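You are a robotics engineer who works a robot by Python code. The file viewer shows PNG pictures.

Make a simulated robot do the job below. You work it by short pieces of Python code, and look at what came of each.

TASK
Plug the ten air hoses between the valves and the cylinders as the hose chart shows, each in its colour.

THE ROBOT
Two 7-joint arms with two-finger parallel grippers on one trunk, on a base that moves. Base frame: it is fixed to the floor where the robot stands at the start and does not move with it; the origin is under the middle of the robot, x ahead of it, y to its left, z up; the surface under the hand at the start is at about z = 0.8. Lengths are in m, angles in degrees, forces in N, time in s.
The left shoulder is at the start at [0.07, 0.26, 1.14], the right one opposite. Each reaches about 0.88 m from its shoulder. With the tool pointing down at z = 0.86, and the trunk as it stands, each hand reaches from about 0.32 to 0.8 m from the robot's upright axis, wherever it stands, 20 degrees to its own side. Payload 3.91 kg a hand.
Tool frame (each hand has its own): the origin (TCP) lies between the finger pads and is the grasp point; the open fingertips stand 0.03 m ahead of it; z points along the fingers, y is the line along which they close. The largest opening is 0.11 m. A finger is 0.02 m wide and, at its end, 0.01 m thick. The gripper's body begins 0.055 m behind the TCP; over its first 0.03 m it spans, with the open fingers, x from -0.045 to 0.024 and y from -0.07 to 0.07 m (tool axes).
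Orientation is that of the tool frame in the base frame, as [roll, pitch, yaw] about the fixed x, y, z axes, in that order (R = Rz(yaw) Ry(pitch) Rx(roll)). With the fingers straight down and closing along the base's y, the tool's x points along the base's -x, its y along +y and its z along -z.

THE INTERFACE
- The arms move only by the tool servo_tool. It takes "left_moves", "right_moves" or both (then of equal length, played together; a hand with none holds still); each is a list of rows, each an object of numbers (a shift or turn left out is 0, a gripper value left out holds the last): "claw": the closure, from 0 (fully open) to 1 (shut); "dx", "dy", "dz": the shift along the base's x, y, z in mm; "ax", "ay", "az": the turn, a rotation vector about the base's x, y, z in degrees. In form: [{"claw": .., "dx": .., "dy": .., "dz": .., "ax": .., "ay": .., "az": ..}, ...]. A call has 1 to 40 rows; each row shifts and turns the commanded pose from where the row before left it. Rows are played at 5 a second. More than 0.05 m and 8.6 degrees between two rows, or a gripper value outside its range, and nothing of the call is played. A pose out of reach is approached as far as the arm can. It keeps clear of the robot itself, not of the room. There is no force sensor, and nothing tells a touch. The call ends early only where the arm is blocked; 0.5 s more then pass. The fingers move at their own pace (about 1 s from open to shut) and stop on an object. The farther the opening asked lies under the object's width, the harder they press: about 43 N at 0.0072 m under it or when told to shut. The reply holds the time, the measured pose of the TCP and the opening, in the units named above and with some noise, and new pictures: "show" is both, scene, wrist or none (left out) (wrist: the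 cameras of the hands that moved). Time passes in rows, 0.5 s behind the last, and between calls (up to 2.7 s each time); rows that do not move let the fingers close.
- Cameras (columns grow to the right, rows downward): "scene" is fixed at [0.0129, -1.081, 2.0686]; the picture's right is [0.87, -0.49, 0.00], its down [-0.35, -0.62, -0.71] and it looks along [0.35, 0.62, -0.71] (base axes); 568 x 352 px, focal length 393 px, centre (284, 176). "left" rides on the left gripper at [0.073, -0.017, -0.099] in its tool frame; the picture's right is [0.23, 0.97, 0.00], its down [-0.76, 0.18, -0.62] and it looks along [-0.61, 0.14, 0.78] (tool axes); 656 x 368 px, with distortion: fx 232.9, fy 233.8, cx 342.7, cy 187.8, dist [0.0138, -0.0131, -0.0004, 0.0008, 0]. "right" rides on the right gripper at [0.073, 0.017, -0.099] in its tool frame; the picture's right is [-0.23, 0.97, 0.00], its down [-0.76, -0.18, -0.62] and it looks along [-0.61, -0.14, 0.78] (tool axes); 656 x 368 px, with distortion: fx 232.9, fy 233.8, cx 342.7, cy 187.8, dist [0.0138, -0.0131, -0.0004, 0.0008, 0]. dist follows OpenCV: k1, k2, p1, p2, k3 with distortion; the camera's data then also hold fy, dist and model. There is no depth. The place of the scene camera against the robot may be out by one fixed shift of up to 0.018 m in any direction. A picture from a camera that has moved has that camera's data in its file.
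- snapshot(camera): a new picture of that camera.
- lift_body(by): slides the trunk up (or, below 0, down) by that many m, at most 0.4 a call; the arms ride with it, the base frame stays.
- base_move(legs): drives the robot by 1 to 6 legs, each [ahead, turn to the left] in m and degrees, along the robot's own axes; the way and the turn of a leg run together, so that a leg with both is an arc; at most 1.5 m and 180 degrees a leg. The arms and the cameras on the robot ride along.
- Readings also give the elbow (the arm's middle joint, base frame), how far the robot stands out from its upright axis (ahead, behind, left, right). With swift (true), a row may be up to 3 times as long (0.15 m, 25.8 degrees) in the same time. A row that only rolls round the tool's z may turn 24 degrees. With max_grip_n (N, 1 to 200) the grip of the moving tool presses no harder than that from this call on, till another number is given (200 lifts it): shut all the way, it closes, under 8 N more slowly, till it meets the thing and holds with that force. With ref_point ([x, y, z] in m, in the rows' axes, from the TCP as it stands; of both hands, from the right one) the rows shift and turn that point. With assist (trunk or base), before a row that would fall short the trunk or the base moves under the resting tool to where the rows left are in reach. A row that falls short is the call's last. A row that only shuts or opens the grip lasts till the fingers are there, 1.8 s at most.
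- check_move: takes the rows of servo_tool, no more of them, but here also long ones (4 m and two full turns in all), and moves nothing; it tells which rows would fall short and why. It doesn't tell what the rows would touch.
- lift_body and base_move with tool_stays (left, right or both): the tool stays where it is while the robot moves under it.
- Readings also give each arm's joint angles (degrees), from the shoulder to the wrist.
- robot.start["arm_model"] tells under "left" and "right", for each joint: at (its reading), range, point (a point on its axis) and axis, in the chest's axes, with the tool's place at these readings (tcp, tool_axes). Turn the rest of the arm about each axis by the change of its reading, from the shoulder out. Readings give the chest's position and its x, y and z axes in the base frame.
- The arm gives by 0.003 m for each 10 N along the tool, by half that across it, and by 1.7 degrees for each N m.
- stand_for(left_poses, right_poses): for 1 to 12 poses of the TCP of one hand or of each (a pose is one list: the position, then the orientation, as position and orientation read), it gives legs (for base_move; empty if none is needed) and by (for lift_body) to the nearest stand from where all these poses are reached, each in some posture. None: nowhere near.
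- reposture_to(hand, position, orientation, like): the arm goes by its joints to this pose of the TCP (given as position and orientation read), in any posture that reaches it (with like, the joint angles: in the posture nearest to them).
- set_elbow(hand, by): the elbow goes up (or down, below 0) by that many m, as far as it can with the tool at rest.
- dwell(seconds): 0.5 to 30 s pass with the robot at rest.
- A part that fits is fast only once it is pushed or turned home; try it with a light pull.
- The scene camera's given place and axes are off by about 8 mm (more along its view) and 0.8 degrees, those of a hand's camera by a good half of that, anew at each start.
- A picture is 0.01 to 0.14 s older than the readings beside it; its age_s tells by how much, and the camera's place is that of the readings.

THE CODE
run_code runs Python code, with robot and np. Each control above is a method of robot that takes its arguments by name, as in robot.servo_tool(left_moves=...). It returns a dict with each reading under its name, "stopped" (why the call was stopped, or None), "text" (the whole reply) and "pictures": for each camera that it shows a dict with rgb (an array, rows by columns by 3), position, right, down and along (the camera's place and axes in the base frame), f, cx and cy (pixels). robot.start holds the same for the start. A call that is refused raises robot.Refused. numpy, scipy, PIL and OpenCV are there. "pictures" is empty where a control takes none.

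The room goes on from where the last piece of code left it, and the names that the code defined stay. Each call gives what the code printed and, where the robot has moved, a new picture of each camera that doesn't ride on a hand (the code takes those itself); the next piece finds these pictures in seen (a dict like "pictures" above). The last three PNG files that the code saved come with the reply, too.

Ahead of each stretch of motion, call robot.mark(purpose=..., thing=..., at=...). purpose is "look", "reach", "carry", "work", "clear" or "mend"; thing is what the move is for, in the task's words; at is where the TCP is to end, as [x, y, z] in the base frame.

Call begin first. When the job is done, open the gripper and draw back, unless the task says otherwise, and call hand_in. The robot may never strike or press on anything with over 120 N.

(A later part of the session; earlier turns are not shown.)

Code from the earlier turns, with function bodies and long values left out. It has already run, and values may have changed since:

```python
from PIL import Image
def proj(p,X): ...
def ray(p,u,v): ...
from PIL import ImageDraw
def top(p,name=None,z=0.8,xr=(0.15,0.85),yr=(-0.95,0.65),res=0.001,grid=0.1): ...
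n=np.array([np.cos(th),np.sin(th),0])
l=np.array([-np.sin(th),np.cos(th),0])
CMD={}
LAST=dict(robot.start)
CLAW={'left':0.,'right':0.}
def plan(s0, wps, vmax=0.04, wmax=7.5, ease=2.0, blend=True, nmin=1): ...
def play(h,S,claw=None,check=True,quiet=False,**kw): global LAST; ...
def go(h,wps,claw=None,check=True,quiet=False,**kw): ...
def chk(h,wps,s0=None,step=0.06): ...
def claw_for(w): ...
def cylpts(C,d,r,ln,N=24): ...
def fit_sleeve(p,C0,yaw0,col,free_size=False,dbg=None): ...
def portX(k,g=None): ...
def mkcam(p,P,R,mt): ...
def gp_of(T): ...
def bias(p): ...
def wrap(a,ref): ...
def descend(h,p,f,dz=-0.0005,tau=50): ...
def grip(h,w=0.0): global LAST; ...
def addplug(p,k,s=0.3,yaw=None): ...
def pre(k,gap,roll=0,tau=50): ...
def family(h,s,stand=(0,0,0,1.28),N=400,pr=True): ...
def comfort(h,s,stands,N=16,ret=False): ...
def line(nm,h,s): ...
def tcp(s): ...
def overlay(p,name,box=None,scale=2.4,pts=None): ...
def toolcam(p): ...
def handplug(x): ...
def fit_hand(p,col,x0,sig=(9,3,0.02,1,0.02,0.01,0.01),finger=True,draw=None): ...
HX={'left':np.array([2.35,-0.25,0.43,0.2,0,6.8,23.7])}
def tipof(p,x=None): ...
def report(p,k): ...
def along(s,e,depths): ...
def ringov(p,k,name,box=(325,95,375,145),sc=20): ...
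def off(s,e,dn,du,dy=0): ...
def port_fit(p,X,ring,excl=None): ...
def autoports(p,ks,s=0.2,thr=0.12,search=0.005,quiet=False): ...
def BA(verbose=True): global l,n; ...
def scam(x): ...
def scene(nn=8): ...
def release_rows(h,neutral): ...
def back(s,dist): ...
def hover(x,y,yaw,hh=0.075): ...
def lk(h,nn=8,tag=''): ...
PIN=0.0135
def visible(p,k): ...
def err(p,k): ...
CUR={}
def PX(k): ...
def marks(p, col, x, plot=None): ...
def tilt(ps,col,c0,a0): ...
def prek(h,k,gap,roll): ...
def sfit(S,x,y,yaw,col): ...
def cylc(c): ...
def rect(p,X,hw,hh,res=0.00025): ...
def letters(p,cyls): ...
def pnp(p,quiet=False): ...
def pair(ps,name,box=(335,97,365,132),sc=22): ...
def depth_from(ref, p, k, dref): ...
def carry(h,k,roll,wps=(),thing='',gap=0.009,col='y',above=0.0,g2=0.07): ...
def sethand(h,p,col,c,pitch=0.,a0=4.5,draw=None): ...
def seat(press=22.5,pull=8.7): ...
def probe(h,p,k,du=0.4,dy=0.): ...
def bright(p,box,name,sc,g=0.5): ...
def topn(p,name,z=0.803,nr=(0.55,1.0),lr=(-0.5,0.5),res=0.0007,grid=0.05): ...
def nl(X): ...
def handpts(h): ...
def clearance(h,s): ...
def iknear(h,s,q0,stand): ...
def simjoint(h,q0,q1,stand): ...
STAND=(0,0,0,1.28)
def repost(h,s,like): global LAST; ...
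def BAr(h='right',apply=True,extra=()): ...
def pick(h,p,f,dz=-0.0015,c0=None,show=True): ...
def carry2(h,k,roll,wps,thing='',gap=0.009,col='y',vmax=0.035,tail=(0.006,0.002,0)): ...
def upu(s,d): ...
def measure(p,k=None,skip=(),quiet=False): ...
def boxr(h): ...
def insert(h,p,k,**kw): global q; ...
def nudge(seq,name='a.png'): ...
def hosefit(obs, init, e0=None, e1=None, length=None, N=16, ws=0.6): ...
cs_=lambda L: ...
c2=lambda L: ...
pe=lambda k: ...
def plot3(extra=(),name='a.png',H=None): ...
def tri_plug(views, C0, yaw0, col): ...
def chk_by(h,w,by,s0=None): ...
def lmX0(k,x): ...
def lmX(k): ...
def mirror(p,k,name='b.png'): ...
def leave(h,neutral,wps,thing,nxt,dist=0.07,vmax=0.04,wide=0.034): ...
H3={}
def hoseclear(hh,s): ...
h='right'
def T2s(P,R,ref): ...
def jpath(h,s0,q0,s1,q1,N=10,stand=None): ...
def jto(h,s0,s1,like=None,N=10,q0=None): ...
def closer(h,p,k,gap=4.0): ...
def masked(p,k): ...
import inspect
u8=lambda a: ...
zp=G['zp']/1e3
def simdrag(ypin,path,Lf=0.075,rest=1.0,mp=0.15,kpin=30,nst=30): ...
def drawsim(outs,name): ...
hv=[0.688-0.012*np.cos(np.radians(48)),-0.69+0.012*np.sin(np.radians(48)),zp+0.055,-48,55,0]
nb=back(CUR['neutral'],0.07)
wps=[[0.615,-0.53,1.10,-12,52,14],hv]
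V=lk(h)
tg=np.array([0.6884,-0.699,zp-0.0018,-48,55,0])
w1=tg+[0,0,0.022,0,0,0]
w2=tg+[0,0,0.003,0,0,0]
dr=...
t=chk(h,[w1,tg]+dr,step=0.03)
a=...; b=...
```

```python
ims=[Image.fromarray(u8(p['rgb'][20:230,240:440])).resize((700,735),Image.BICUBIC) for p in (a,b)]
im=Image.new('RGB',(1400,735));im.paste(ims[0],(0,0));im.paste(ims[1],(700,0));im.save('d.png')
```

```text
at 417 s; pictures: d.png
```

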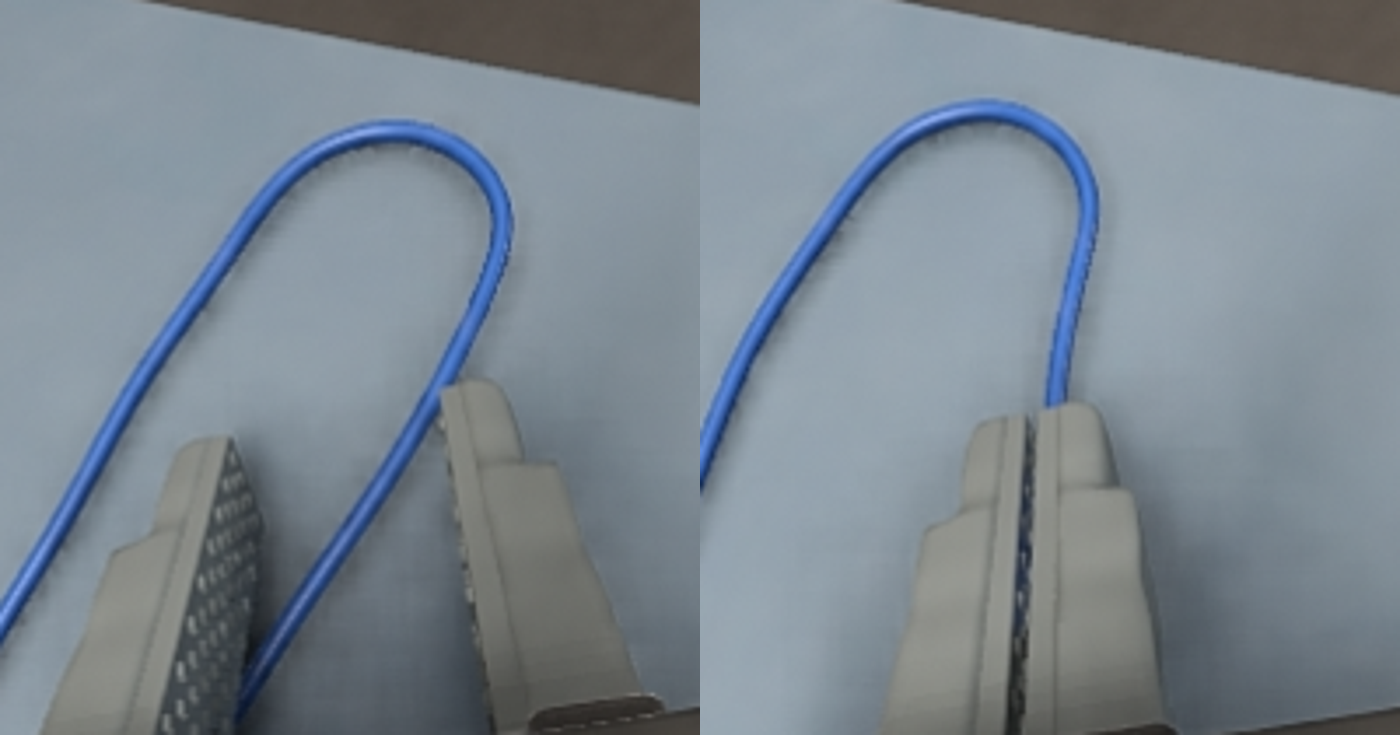

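```python
dr=[[0.675,-0.70,zp+0.008,-48,55,0],[0.55,-0.703,zp+0.01,-52,53,0],[0.43,-0.687,zp+0.01,-52,52,0],[0.35,-0.662,zp+0.006,-50,50,0]]
robot.mark(purpose='carry',thing='last blue hose, drawn out on the table so its plugs face the panel',at=tcp(dr[-1]))
go(h,dr,vmax=0.028)
V=lk(h,4);p=scene()
top(p,'a.png',z=0.803,xr=(0.2,0.85),yr=(-0.9,-0.2),res=0.0008)
Image.fromarray(u8(V['rgb'])).resize((1312,736),Image.LANCZOS).save('b.png')
```

```text
right t 420.4 err mm [ 1.2 -2.3  0.2] deg [ 0.08 -0.1  -0.05] open 0.0001 q [ -4  81 -58 106  20 -57 -67] elb [ 0.08 -0.63  1.2 ] chest [0.0006, -0.0011, 1.2804] stop None
at 420 s; pictures: scene, a.png, b.png
```

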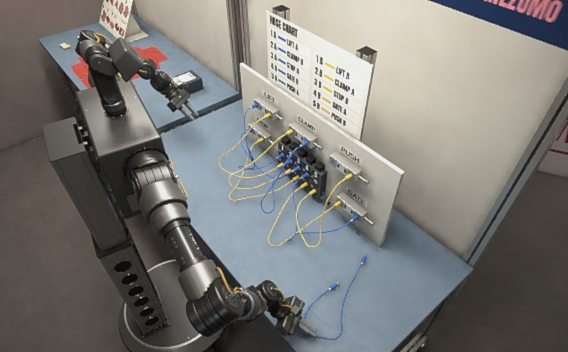

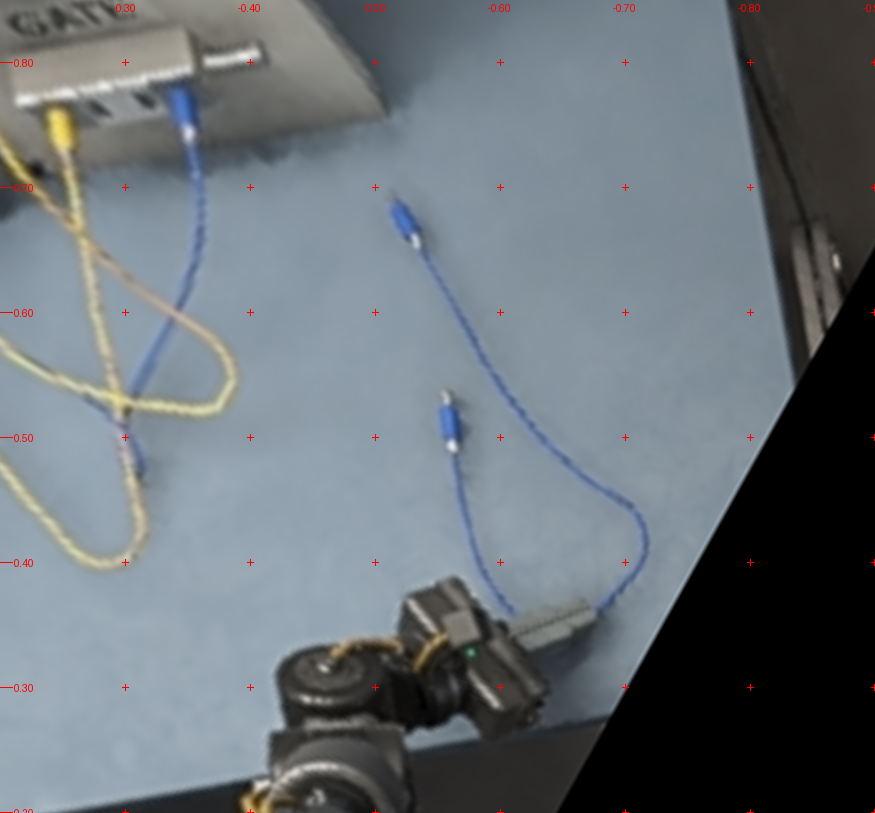

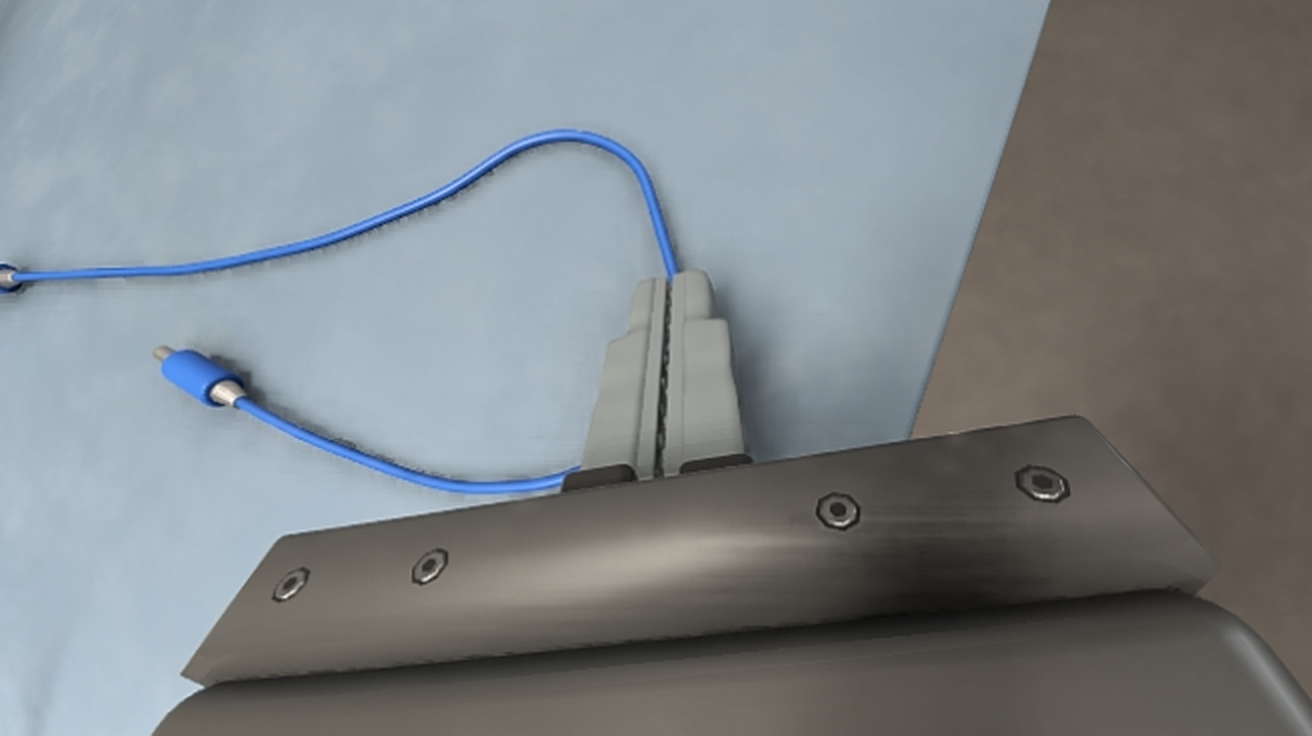

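```python
s0=CMD[h].copy();hv=hover(0.513,-0.559,8,0.06)
wps=[s0+[0.0,0.004,0.05,2,0,0],[0.43,-0.60,0.885,-18,50,0],hv]
t=chk(h,wps,step=0.03);print(t)
if 'every row' in t:
    robot.mark(purpose='clear',thing='last blue hose',at=tcp(wps[0]))
    play(h,np.array([s0+[0,0,-0.003,0,0,0]]*2),[claw_for(0.03)]*2,check=False,quiet=True)
    robot.mark(purpose='reach',thing='plug of the last blue hose',at=tcp([0.513,-0.559,zp,8,50,0]))
    S=plan(CMD[h],wps,vmax=0.04);play(h,S,np.full(len(S),claw_for(0.03)),check=False)
    V=lk(h);Image.fromarray(u8(V['rgb'])).resize((1312,736),Image.LANCZOS).save('a.png')
    top(V,'b.png',z=zp,xr=(0.42,0.74),yr=(-0.70,-0.42),res=0.0004,grid=0.02)
```

```text
every row is in reach
right t 423.7 err mm [ 2.1 -1.5  0.1] deg [-0.19 -0.03 -0.03] open 0.0298 q [   8   81  -48   98   -1   -8 -101] elb [ 0.1  -0.63  1.2 ] chest [0.0006, -0.001, 1.2804] stop None
at 424 s; pictures: scene, a.png, b.png
```

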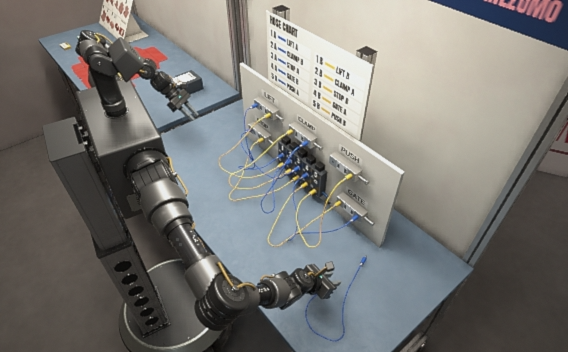

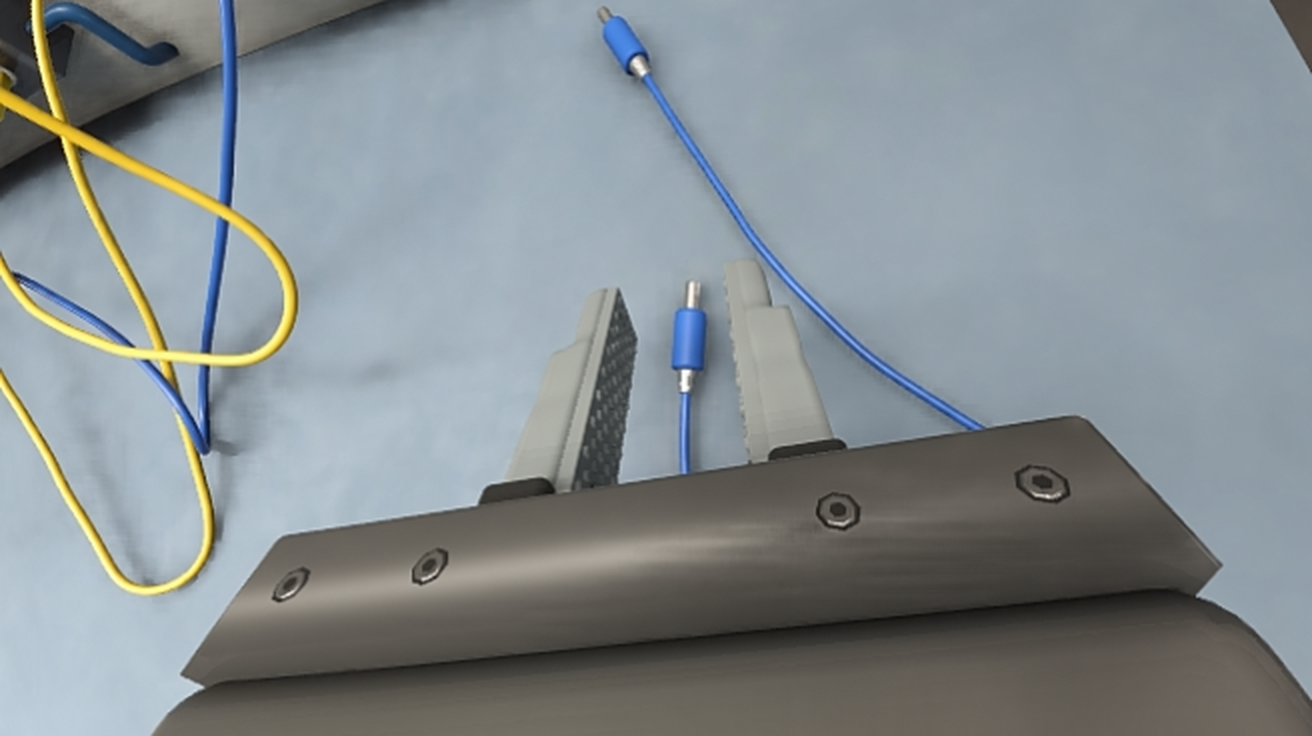

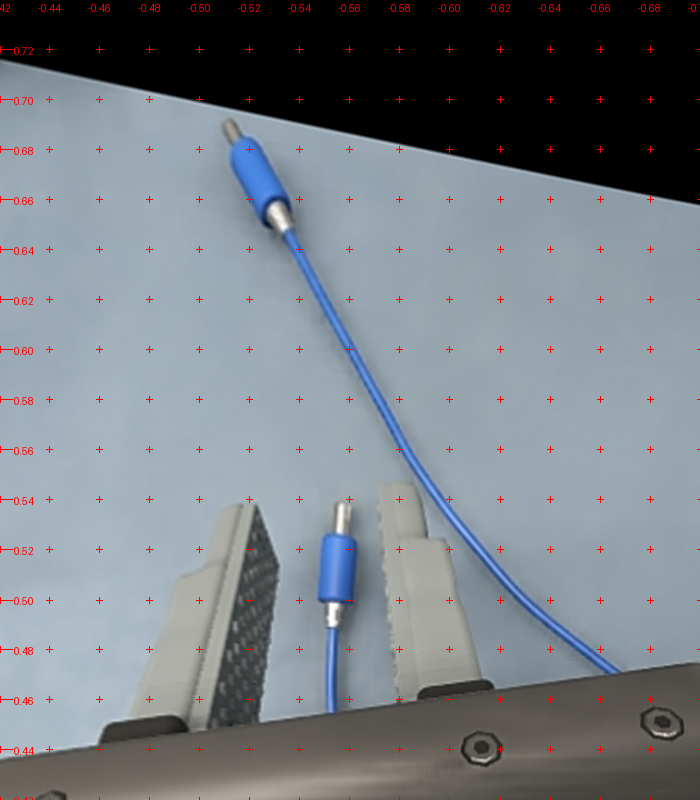

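```python
f=fit_sleeve(V,np.array([0.513,-0.5555,zp]),-4,'b');f['col']='b';print(f)
for k in ['CLAMPB','PUSHA','PUSHB','4A','5A','5B','4B','GATEA']:
    X=portX(k);print(k,X.round(3),round(X@n,3),round(X@l,3))
print(H3.keys())
p=scene()
Image.fromarray(u8(p['rgb'][120:270,220:400])).resize((1260,1050),Image.LANCZOS).save('a.png')
top(V,'b.png',z=0.803,xr=(0.3,0.74),yr=(-0.55,-0.1),res=0.0006,grid=0.05)
```

```text
{'C': array([ 0.5126, -0.5544,  0.8063]), 'yaw': np.float64(-4.515101353349087), 'r': np.float64(0.006726244877881385), 'ln': np.float64(0.02331707188350327), 'uv': array([343.5779, 169.0632]), 'rms': np.float64(0.06272824363457144), 'col': 'b'}
CLAMPB [ 0.654 -0.126  1.089] 0.622 -0.238
PUSHA [ 0.678 -0.264  1.089] 0.622 -0.378
PUSHB [ 0.694 -0.352  1.089] 0.622 -0.468
4A [ 0.656 -0.136  0.924] 0.622 -0.249
5A [ 0.665 -0.187  0.924] 0.622 -0.301
5B [ 0.665 -0.187  0.869] 0.622 -0.301
4B [ 0.656 -0.136  0.869] 0.622 -0.249
GATEA [ 0.689 -0.323  0.919] 0.622 -0.439
dict_keys(['Y4', 'Y3', 'B1'])
at 424 s; pictures: a.png, b.png
```

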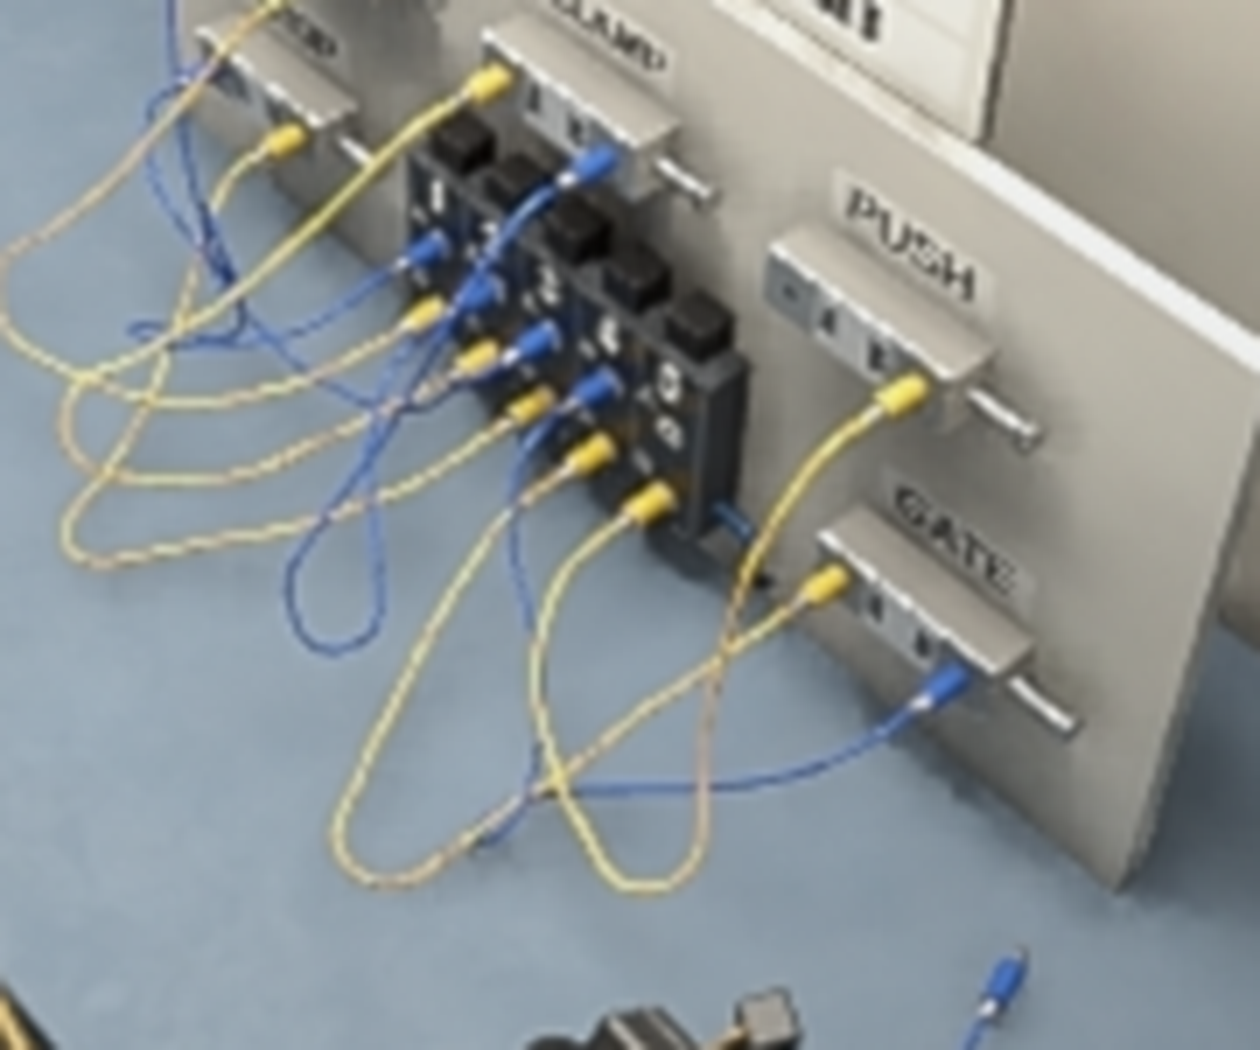

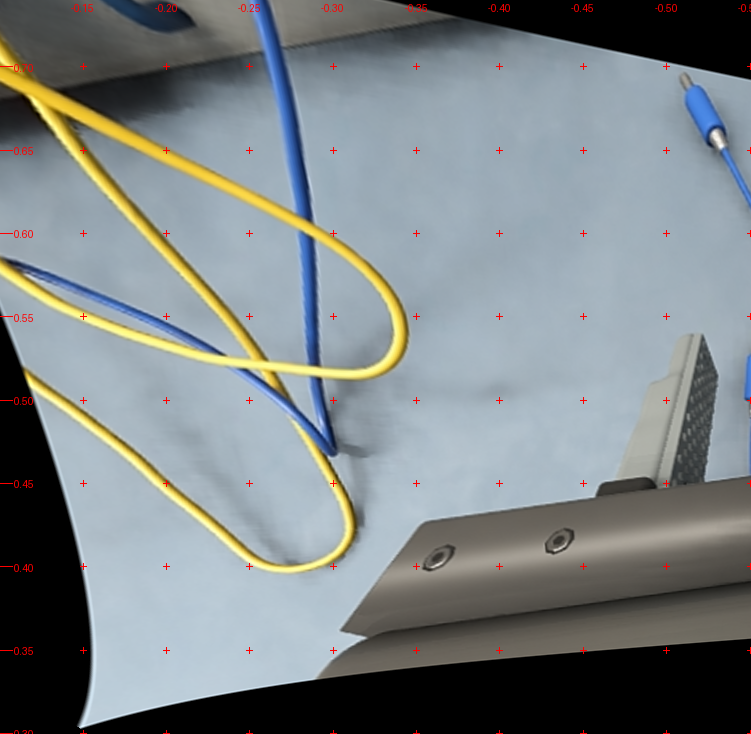

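```python
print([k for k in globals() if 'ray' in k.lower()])
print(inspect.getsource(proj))
sc=np.array([(880,410),(830,450),(790,495),(755,555),(735,620),(715,690),(705,770),(703,850),(680,882),(630,886),(590,840),(555,770),(537,690),(543,615),(570,565),(620,520)])/7+[220,120]-0.5
wv=np.array([(0,95),(100,150),(220,210),(275,255),(292,310),(255,358),(150,355),(60,325),(0,265)])/2-0.25
def dens(P,N=300):
    c=np.r_[0,np.cumsum(np.linalg.norm(np.diff(P,axis=0),axis=1))];u=np.linspace(0,c[-1],N);return np.stack([np.interp(u,c,P[:,j]) for j in range(2)],1)
scd=dens(sc)
fn=[globals()[k] for k in globals() if k in('ray','rays')]
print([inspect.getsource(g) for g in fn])
Va,Vb=pick(h,V,f);print(HX[h])
```

```text
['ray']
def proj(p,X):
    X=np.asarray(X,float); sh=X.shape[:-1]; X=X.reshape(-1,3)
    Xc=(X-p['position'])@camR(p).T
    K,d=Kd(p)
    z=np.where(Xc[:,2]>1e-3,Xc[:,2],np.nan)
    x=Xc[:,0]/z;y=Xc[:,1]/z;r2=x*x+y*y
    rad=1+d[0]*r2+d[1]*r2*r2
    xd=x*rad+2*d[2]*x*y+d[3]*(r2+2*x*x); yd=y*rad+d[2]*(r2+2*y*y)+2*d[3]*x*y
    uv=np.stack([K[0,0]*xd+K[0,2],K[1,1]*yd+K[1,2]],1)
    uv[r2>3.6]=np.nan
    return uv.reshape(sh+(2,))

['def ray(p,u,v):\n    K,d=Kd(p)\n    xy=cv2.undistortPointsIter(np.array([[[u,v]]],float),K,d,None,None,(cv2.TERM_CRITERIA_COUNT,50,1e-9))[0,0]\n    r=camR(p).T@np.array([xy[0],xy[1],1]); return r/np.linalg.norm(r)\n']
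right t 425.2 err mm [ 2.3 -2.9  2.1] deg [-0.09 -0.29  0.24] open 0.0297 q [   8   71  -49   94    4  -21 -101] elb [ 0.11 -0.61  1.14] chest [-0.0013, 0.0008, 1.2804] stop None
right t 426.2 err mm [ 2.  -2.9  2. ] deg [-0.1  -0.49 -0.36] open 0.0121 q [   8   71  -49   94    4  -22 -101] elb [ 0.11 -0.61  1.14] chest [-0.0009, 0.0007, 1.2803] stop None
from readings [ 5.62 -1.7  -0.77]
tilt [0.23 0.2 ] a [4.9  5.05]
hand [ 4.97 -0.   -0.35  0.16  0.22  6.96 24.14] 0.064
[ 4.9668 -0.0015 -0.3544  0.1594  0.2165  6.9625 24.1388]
at 426 s; pictures: scene, a.png
```

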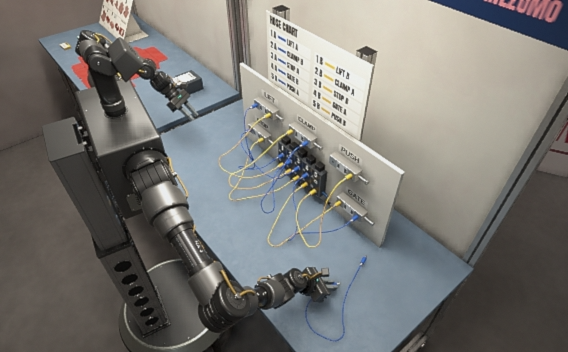

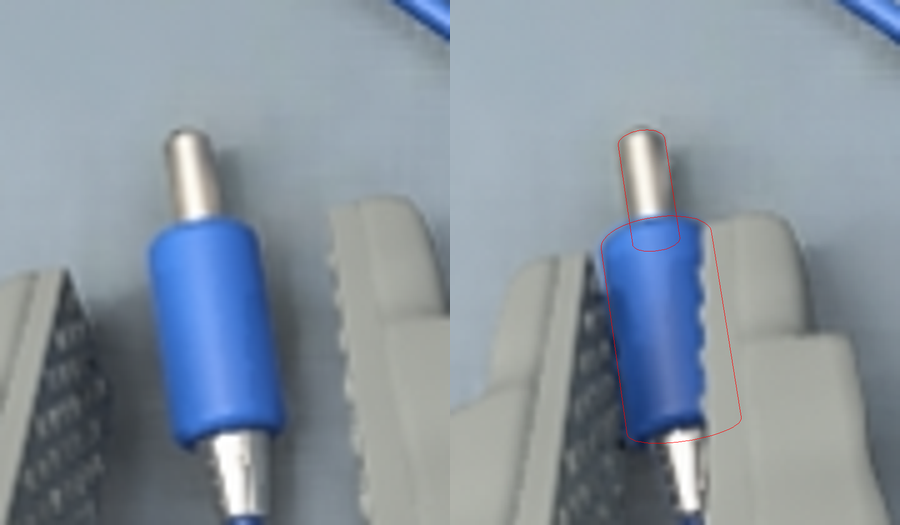

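```python
RS=np.array([ray(p,*u) for u in scd]);O1=np.array(p['position']);O2=np.array(V['position'])
for u in dens(wv,12):
    r=ray(V,*u);c=np.cross(RS,r);dd=(c@(O2-O1))/np.linalg.norm(c,axis=1)
    idx=np.where(np.diff(np.sign(dd))!=0)[0];out=[]
    for i in idx:
        t=np.linalg.lstsq(np.stack([RS[i],-r],1),O2-O1,rcond=None)[0];out.append((int(i),(O2+r*t[1]).round(3).tolist()))
    print(u.round(),out)
```

```text
[-0. 47.] [(117, [0.552, -0.399, 0.937])]
[29. 63.] [(123, [0.55, -0.401, 0.924])]
[57. 79.] [(130, [0.546, -0.407, 0.913])]
[87. 93.] [(138, [0.542, -0.416, 0.903]), (294, [0.703, -0.08, 0.711])]
[115. 109.] [(147, [0.535, -0.426, 0.894]), (285, [0.723, -0.026, 0.627])]
[139. 132.] [(155, [0.528, -0.424, 0.877]), (264, [0.702, -0.01, 0.561])]
[141. 162.] [(168, [0.51, -0.416, 0.866]), (212, [0.558, -0.256, 0.74])]
[116. 178.] []
[ 83. 177.] [(171, [0.487, -0.438, 0.911]), (198, [0.501, -0.363, 0.865])]
[ 52. 170.] [(166, [0.485, -0.453, 0.931]), (218, [0.512, -0.318, 0.86])]
[ 23. 155.] [(162, [0.486, -0.464, 0.945]), (238, [0.527, -0.275, 0.86])]
[ -0. 132.] [(157, [0.491, -0.469, 0.955]), (257, [0.551, -0.24, 0.864])]
at 426 s; pictures: none, as the robot has not moved
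```

```python
rl=17
wps=[[0.503,-0.54,0.895,-2,50,4],[0.487,-0.43,0.955,4,50,14],[0.515,-0.285,0.965,9,50,rl],upu(prek(h,'5A',0.06,rl),0.022)]
print(wps[-1])
for s in plan(CMD[h],wps+[prek(h,'5A',0.018,rl)],vmax=0.07): print(s.round(3),int(comfort(h,s,[STAND])[0]),hoseclear(h,s)['B1'])
print(hoseclear(h,prek(h,'5A',-0.013,rl)))
print(chk(h,wps+[prek(h,'5A',0.018,rl),prek(h,'5A',-0.02,rl)],step=0.04))
```

```text
[ 0.5771 -0.2094  0.9454 10.0744 49.7835 17.    ]
[ 0.504 -0.55   0.822 -4.031 50.     0.77 ] 56 {'f': 149, 'b': 143, 'w': 172, 'c': 197}
[ 0.503 -0.539  0.874 -2.437 50.     3.323] 49 {'f': 131, 'b': 153, 'w': 193, 'c': 219}
[ 0.496 -0.489  0.923  0.791 50.     8.651] 38 {'f': 112, 'b': 156, 'w': 208, 'c': 230}
[ 0.493 -0.422  0.95   4.029 50.    13.305] 30 {'f': 102, 'b': 161, 'w': 212, 'c': 224}
[ 0.502 -0.352  0.96   6.68  50.    15.608] 26 {'f': 92, 'b': 148, 'w': 201, 'c': 210}
[ 0.523 -0.285  0.961  8.743 49.963 16.737] 26 {'f': 87, 'b': 121, 'w': 174, 'c': 191}
[ 0.562 -0.229  0.95   9.794 49.84  17.   ] 33 {'f': 51, 'b': 101, 'w': 151, 'c': 170}
[ 0.602 -0.201  0.932 10.074 49.784 17.   ] 42 {'f': 24, 'b': 68, 'w': 117, 'c': 137}
[ 0.617 -0.196  0.924 10.074 49.784 17.   ] 45 {'f': 20, 'b': 58, 'w': 103, 'c': 126}
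{'Y4': {'f': 140, 'b': 118, 'w': 132, 'c': 177}, 'Y3': {'f': 187, 'b': 191, 'w': 238, 'c': 280}, 'B1': {'f': 27, 'b': 47, 'w': 95, 'c': 124}}
every row is in reach
at 426 s; pictures: scene
```

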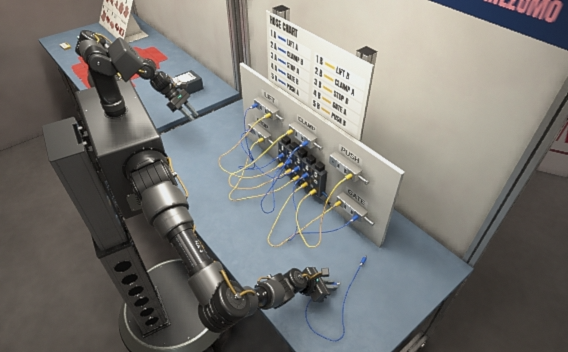

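```python
V2=carry2(h,'5A',rl,wps,'blue hose plug to valve port 5A',col='b')
```

```text
right t 430.3 err mm [ 1.5 -1.6 -1.2] deg [-0.02  0.01 -0.13] open 0.0121 q [ 39  40 -48 106 -37 -44 -82] elb [ 0.28 -0.48  1.06] chest [-0.0006, 0.0002, 1.2805] stop None
199 ['5A[-1.6 -0.1]q0.11r3.76']
   pnp e [-0.07 -0.87 -0.49 -0.    0.01 -0.01] n 1 rms 0.11 sd_u 0.7
hand [ 5.04 -0.06 -0.35  0.03  0.22  6.96 23.85] 0.07
5A port-tip n 7.83 u -0.30 y -3.07 | axis l -0.16 z -0.03
at 430 s; pictures: scene, a.png, b.png
```

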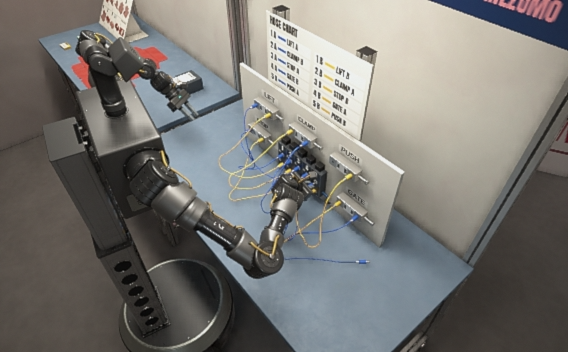

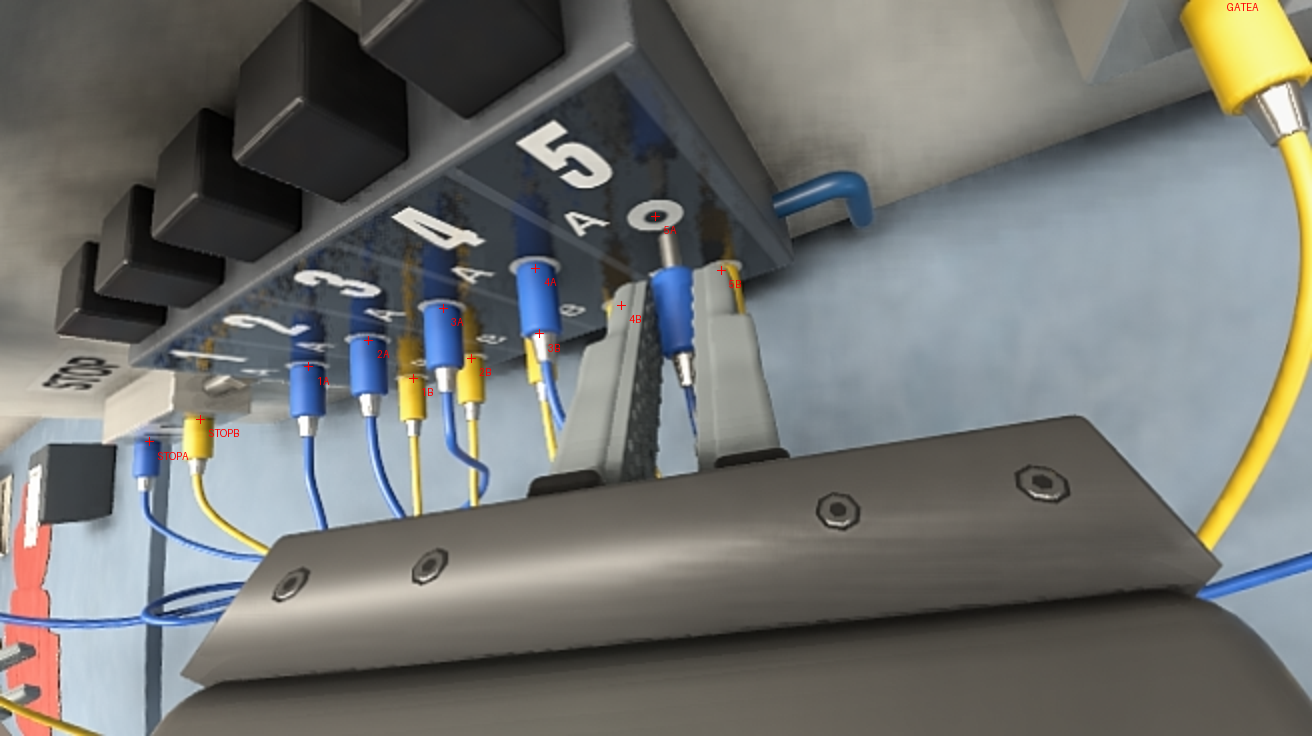

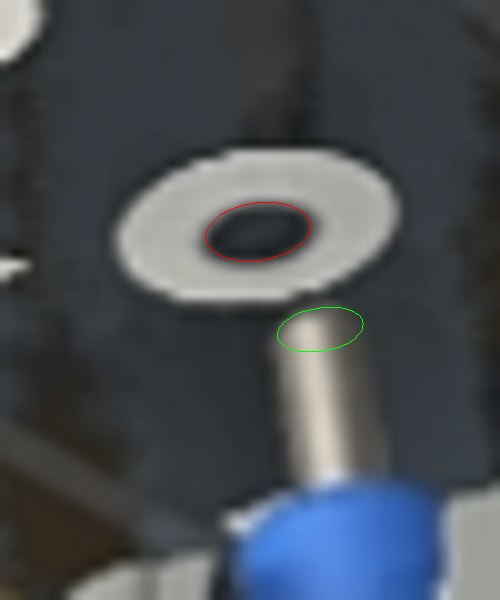

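```python
V2=closer(h,V2,'5A',4.5)
masked(V2,'5A')
mirror(V2,'5A','a.png')
for k in ['4A','3A','2A','1A']:
    X=portX(k)-n*0.0127
    print(k,proj(V2,X).round(1))
```

```text
5A port-tip n 7.83 u -0.30 y -3.07 | axis l -0.16 z -0.03
right t 431.2 err mm [ 2.  -2.3  0.8] deg [-0.04 -0.09 -0.33] open 0.0121 q [ 39  40 -48 105 -37 -44 -82] elb [ 0.28 -0.48  1.06] chest [-0.0007, 0.0001, 1.2805] stop None
no landmarks
5A port-tip n 3.64 u -0.79 y 0.57 | axis l -0.26 z 0.06
masked [-1.77 -0.01] 0.09
   pnp e [-0.02 -1.01 -0.47 -0.    0.   -0.01] n 1 rms 0.1 sd_u 0.71
5A port-tip n 3.84 u -0.63 y -0.52 | axis l -0.27 z 0.05
4A [273.  154.5]
3A [225.1 172.7]
2A [187.  187.1]
1A [156.2 198.8]
at 431 s; pictures: scene, b.png, a.png
```

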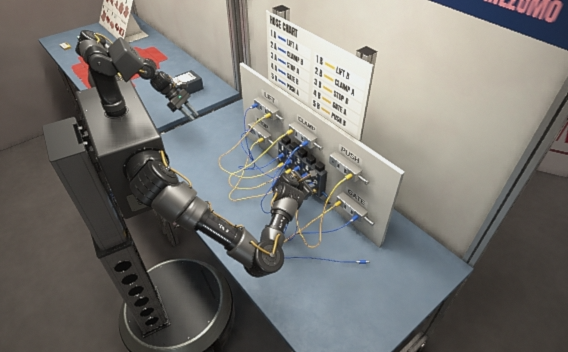

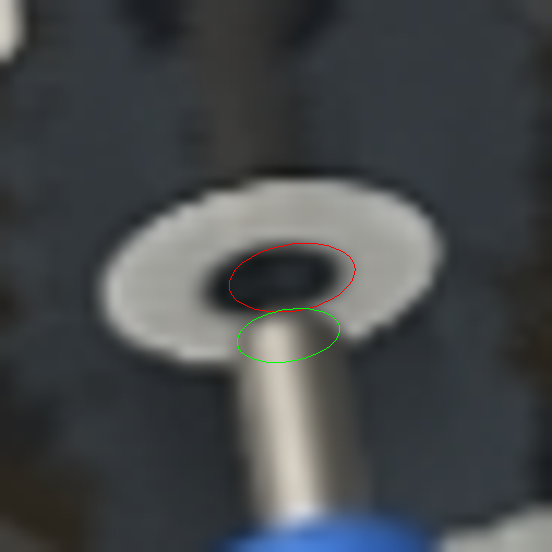

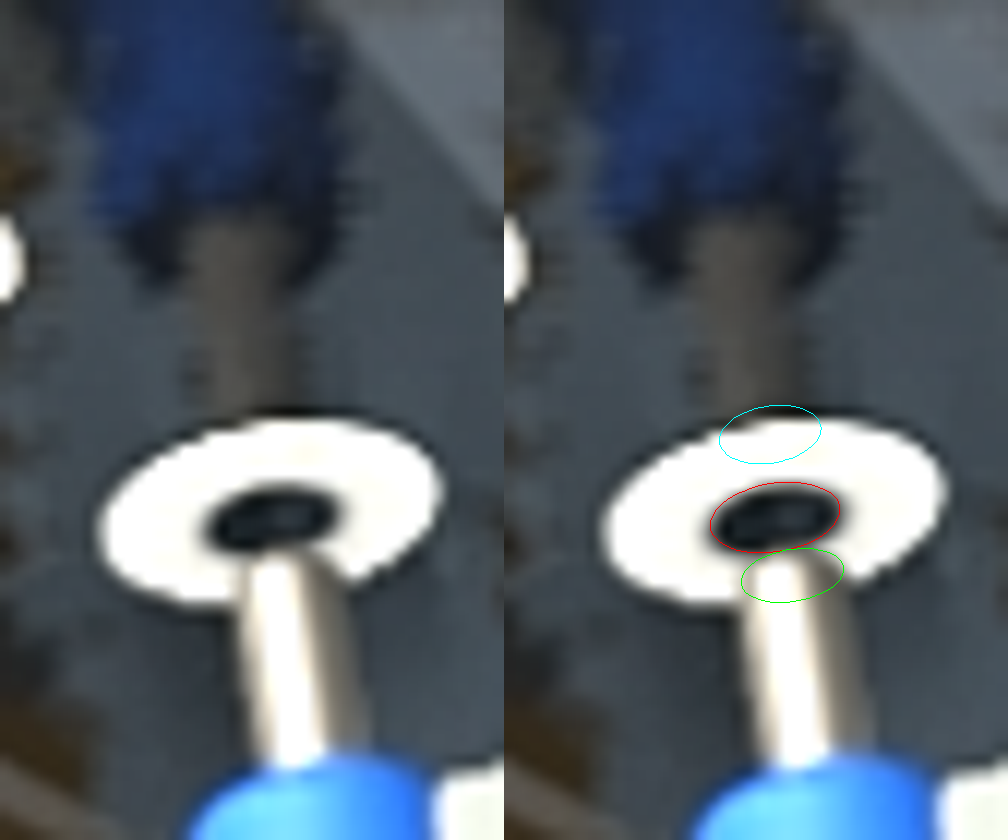

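```python
im=Image.fromarray(u8(V2['rgb'])).resize((656*4,368*4),Image.BICUBIC);dr_=ImageDraw.Draw(im)
from scipy.spatial import ConvexHull
for k in ['4A','3A','2A','1A','GATEA','1B','STOPB','STOPA']:
    C=portX(k)-n*0.0123
    uv=proj(V2,cylpts(C,n,0.00695,0.024,48));uv=uv[~np.isnan(uv).any(1)];hh=uv[ConvexHull(uv).vertices];dr_.line([tuple((a+.5)*4) for a in np.r_[hh,hh[:1]]],fill=(255,0,0))
im.crop((560,440,1260,920)).resize((1400,960),Image.LANCZOS).save('a.png');im.crop((2280,0,2624,340)).resize((688,680),Image.LANCZOS).save('b.png')
```

```text
at 431 s; pictures: a.png, b.png
```

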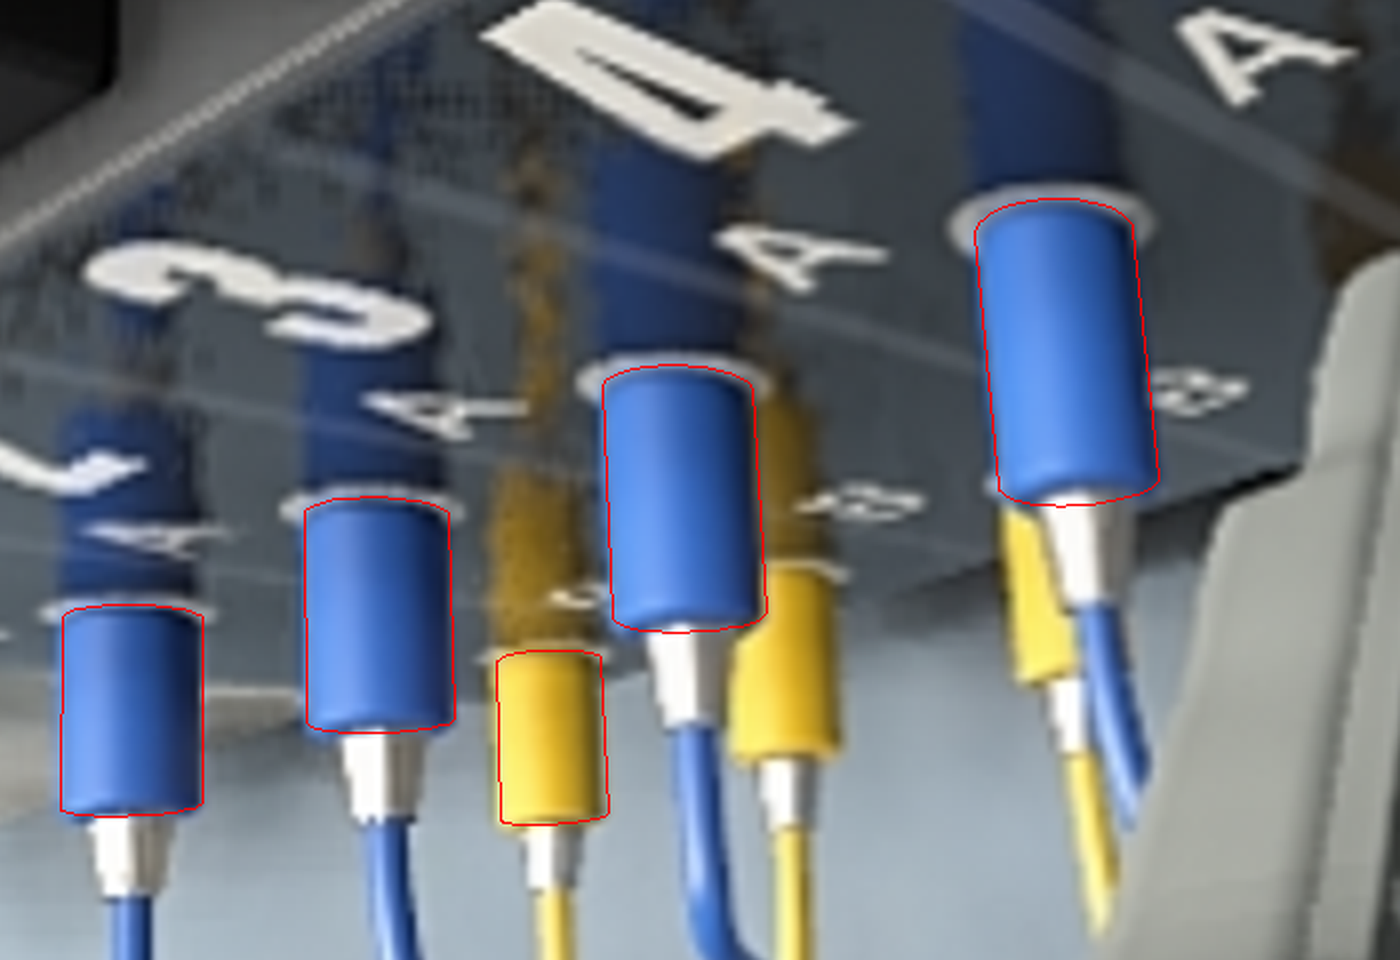

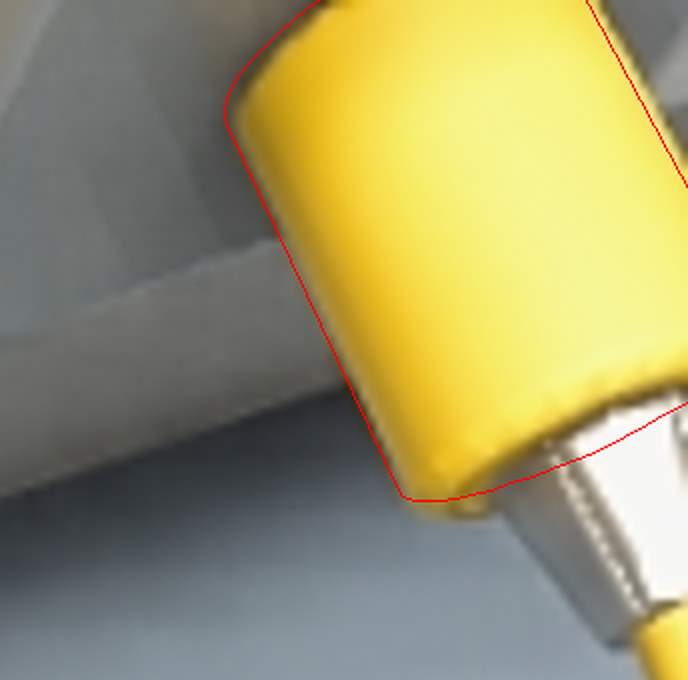

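```python
ok=insert(h,V2,'5A',du=0.5)
print(ok)
```

```text
5A port-tip n 3.84 u -0.63 y -0.52 | axis l -0.27 z 0.05
right t 432.5 err mm [ 0.6 -3.4 -0.9] deg [-0.08  0.12 -0.2 ] open 0.0121 q [ 40  39 -48 104 -37 -43 -82] elb [ 0.28 -0.48  1.06] chest [-0.0008, 0.0001, 1.2811] stop None
no landmarks
5A port-tip n -3.70 u -0.27 y 0.25 | axis l -0.14 z -0.12
no landmarks
5A port-tip n -16.59 u 0.07 y 1.19 | axis l 0.10 z -0.31
right t 435.0 err mm [ 6.5 -1.4 -1.5] deg [ 0.13 -0.32 -0.21] open 0.0118 q [ 40  38 -49 102 -36 -43 -84] elb [ 0.29 -0.48  1.06] chest [0.0017, 0.001, 1.2802] stop None
no landmarks
5A port-tip n -13.13 u 0.70 y 1.52 | axis l -0.23 z 0.37
depth pressed 16.59 pulled 13.13 NOT HOME
False
at 435 s; pictures: scene, c.png
```

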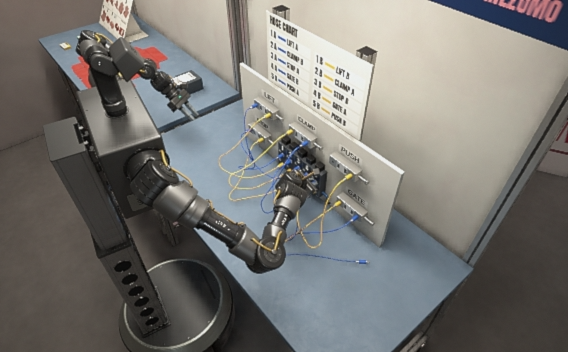

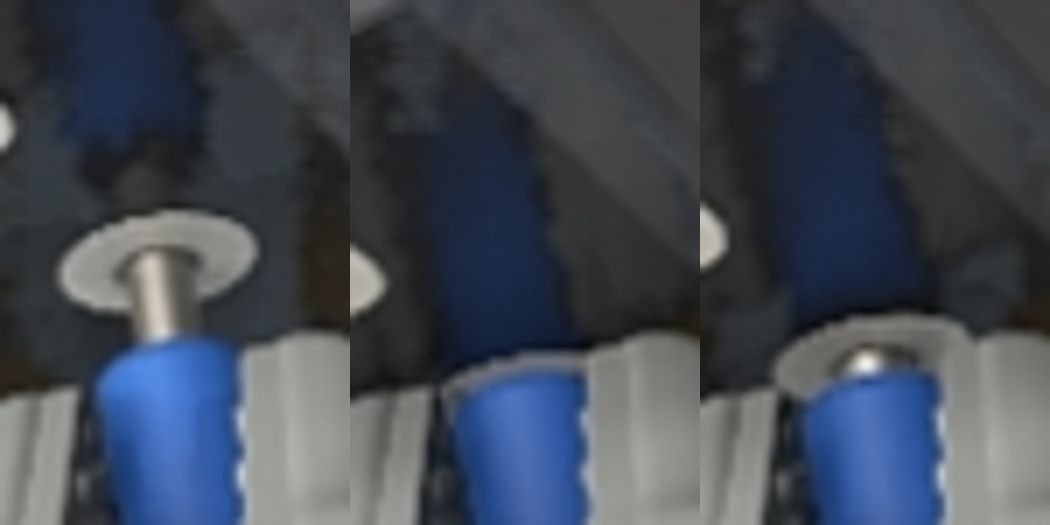

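```python
W=lk(h,8,'pull 5A');x=HX[h].copy();print('before',x)
sethand(h,W,'b',x[2],x[4],x[0]-2.5,draw='a.png');print(HX[h])
masked(W,'5A');mirror(W,'5A','b.png')
Image.fromarray(u8(W['rgb'])).resize((1312,736),Image.LANCZOS).save('d.png')
print(CLAW[h], LAST.get('right_opening'), PIN)
print(LAST['text'])
```

```text
before [ 5.0386 -0.0555 -0.3544  0.0274  0.2165  6.9649 23.8468]
hand [ 1.68 -0.08 -0.35  0.13  0.22  6.97 24.45] 0.06
[ 1.6779 -0.0779 -0.354   0.1265  0.2165  6.9702 24.4455]
masked [-1.54  4.54] 2.27
no landmarks
5A port-tip n -9.77 u 0.71 y 1.50 | axis l -0.33 z 0.34
1.0 0.0118 0.0135
time: 435.0
left_position: [0.3749, 0.4501, 0.9611]
left_orientation: [179.7, -42.2, -50.0]
left_opening: 0.0279
left_joint angles: [46.5, 96.0, -80.3, 119.5, -21.8, 9.8, -120.5]
left_elbow: [0.0662, 0.6418, 1.2905]
right_position: [0.6337, -0.1979, 0.9433]
right_orientation: [-154.4, -47.2, -9.4]
right_opening: 0.0118
right_joint angles: [40.3, 38.2, -48.6, 102.2, -35.8, -42.8, -83.7]
right_elbow: [0.2868, -0.4754, 1.057]
right joints allow a turn about the tool's z of: [260.0, -100.0]
trunk travel left (down, up): [-0.79, 0.15]
robot x, y, heading: [-0.0029, -0.0013, 0.1]
stands out: [0.663, 0.284, 0.706, 0.559]
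chest position: [0.0017, 0.001, 1.2802]
chest axes: [[1.0, 0.0004, -0.0014], [-0.0004, 1.0, -0.0004], [0.0014, 0.0004, 1.0]]
at 435 s; pictures: a.png, b.png, d.png
```

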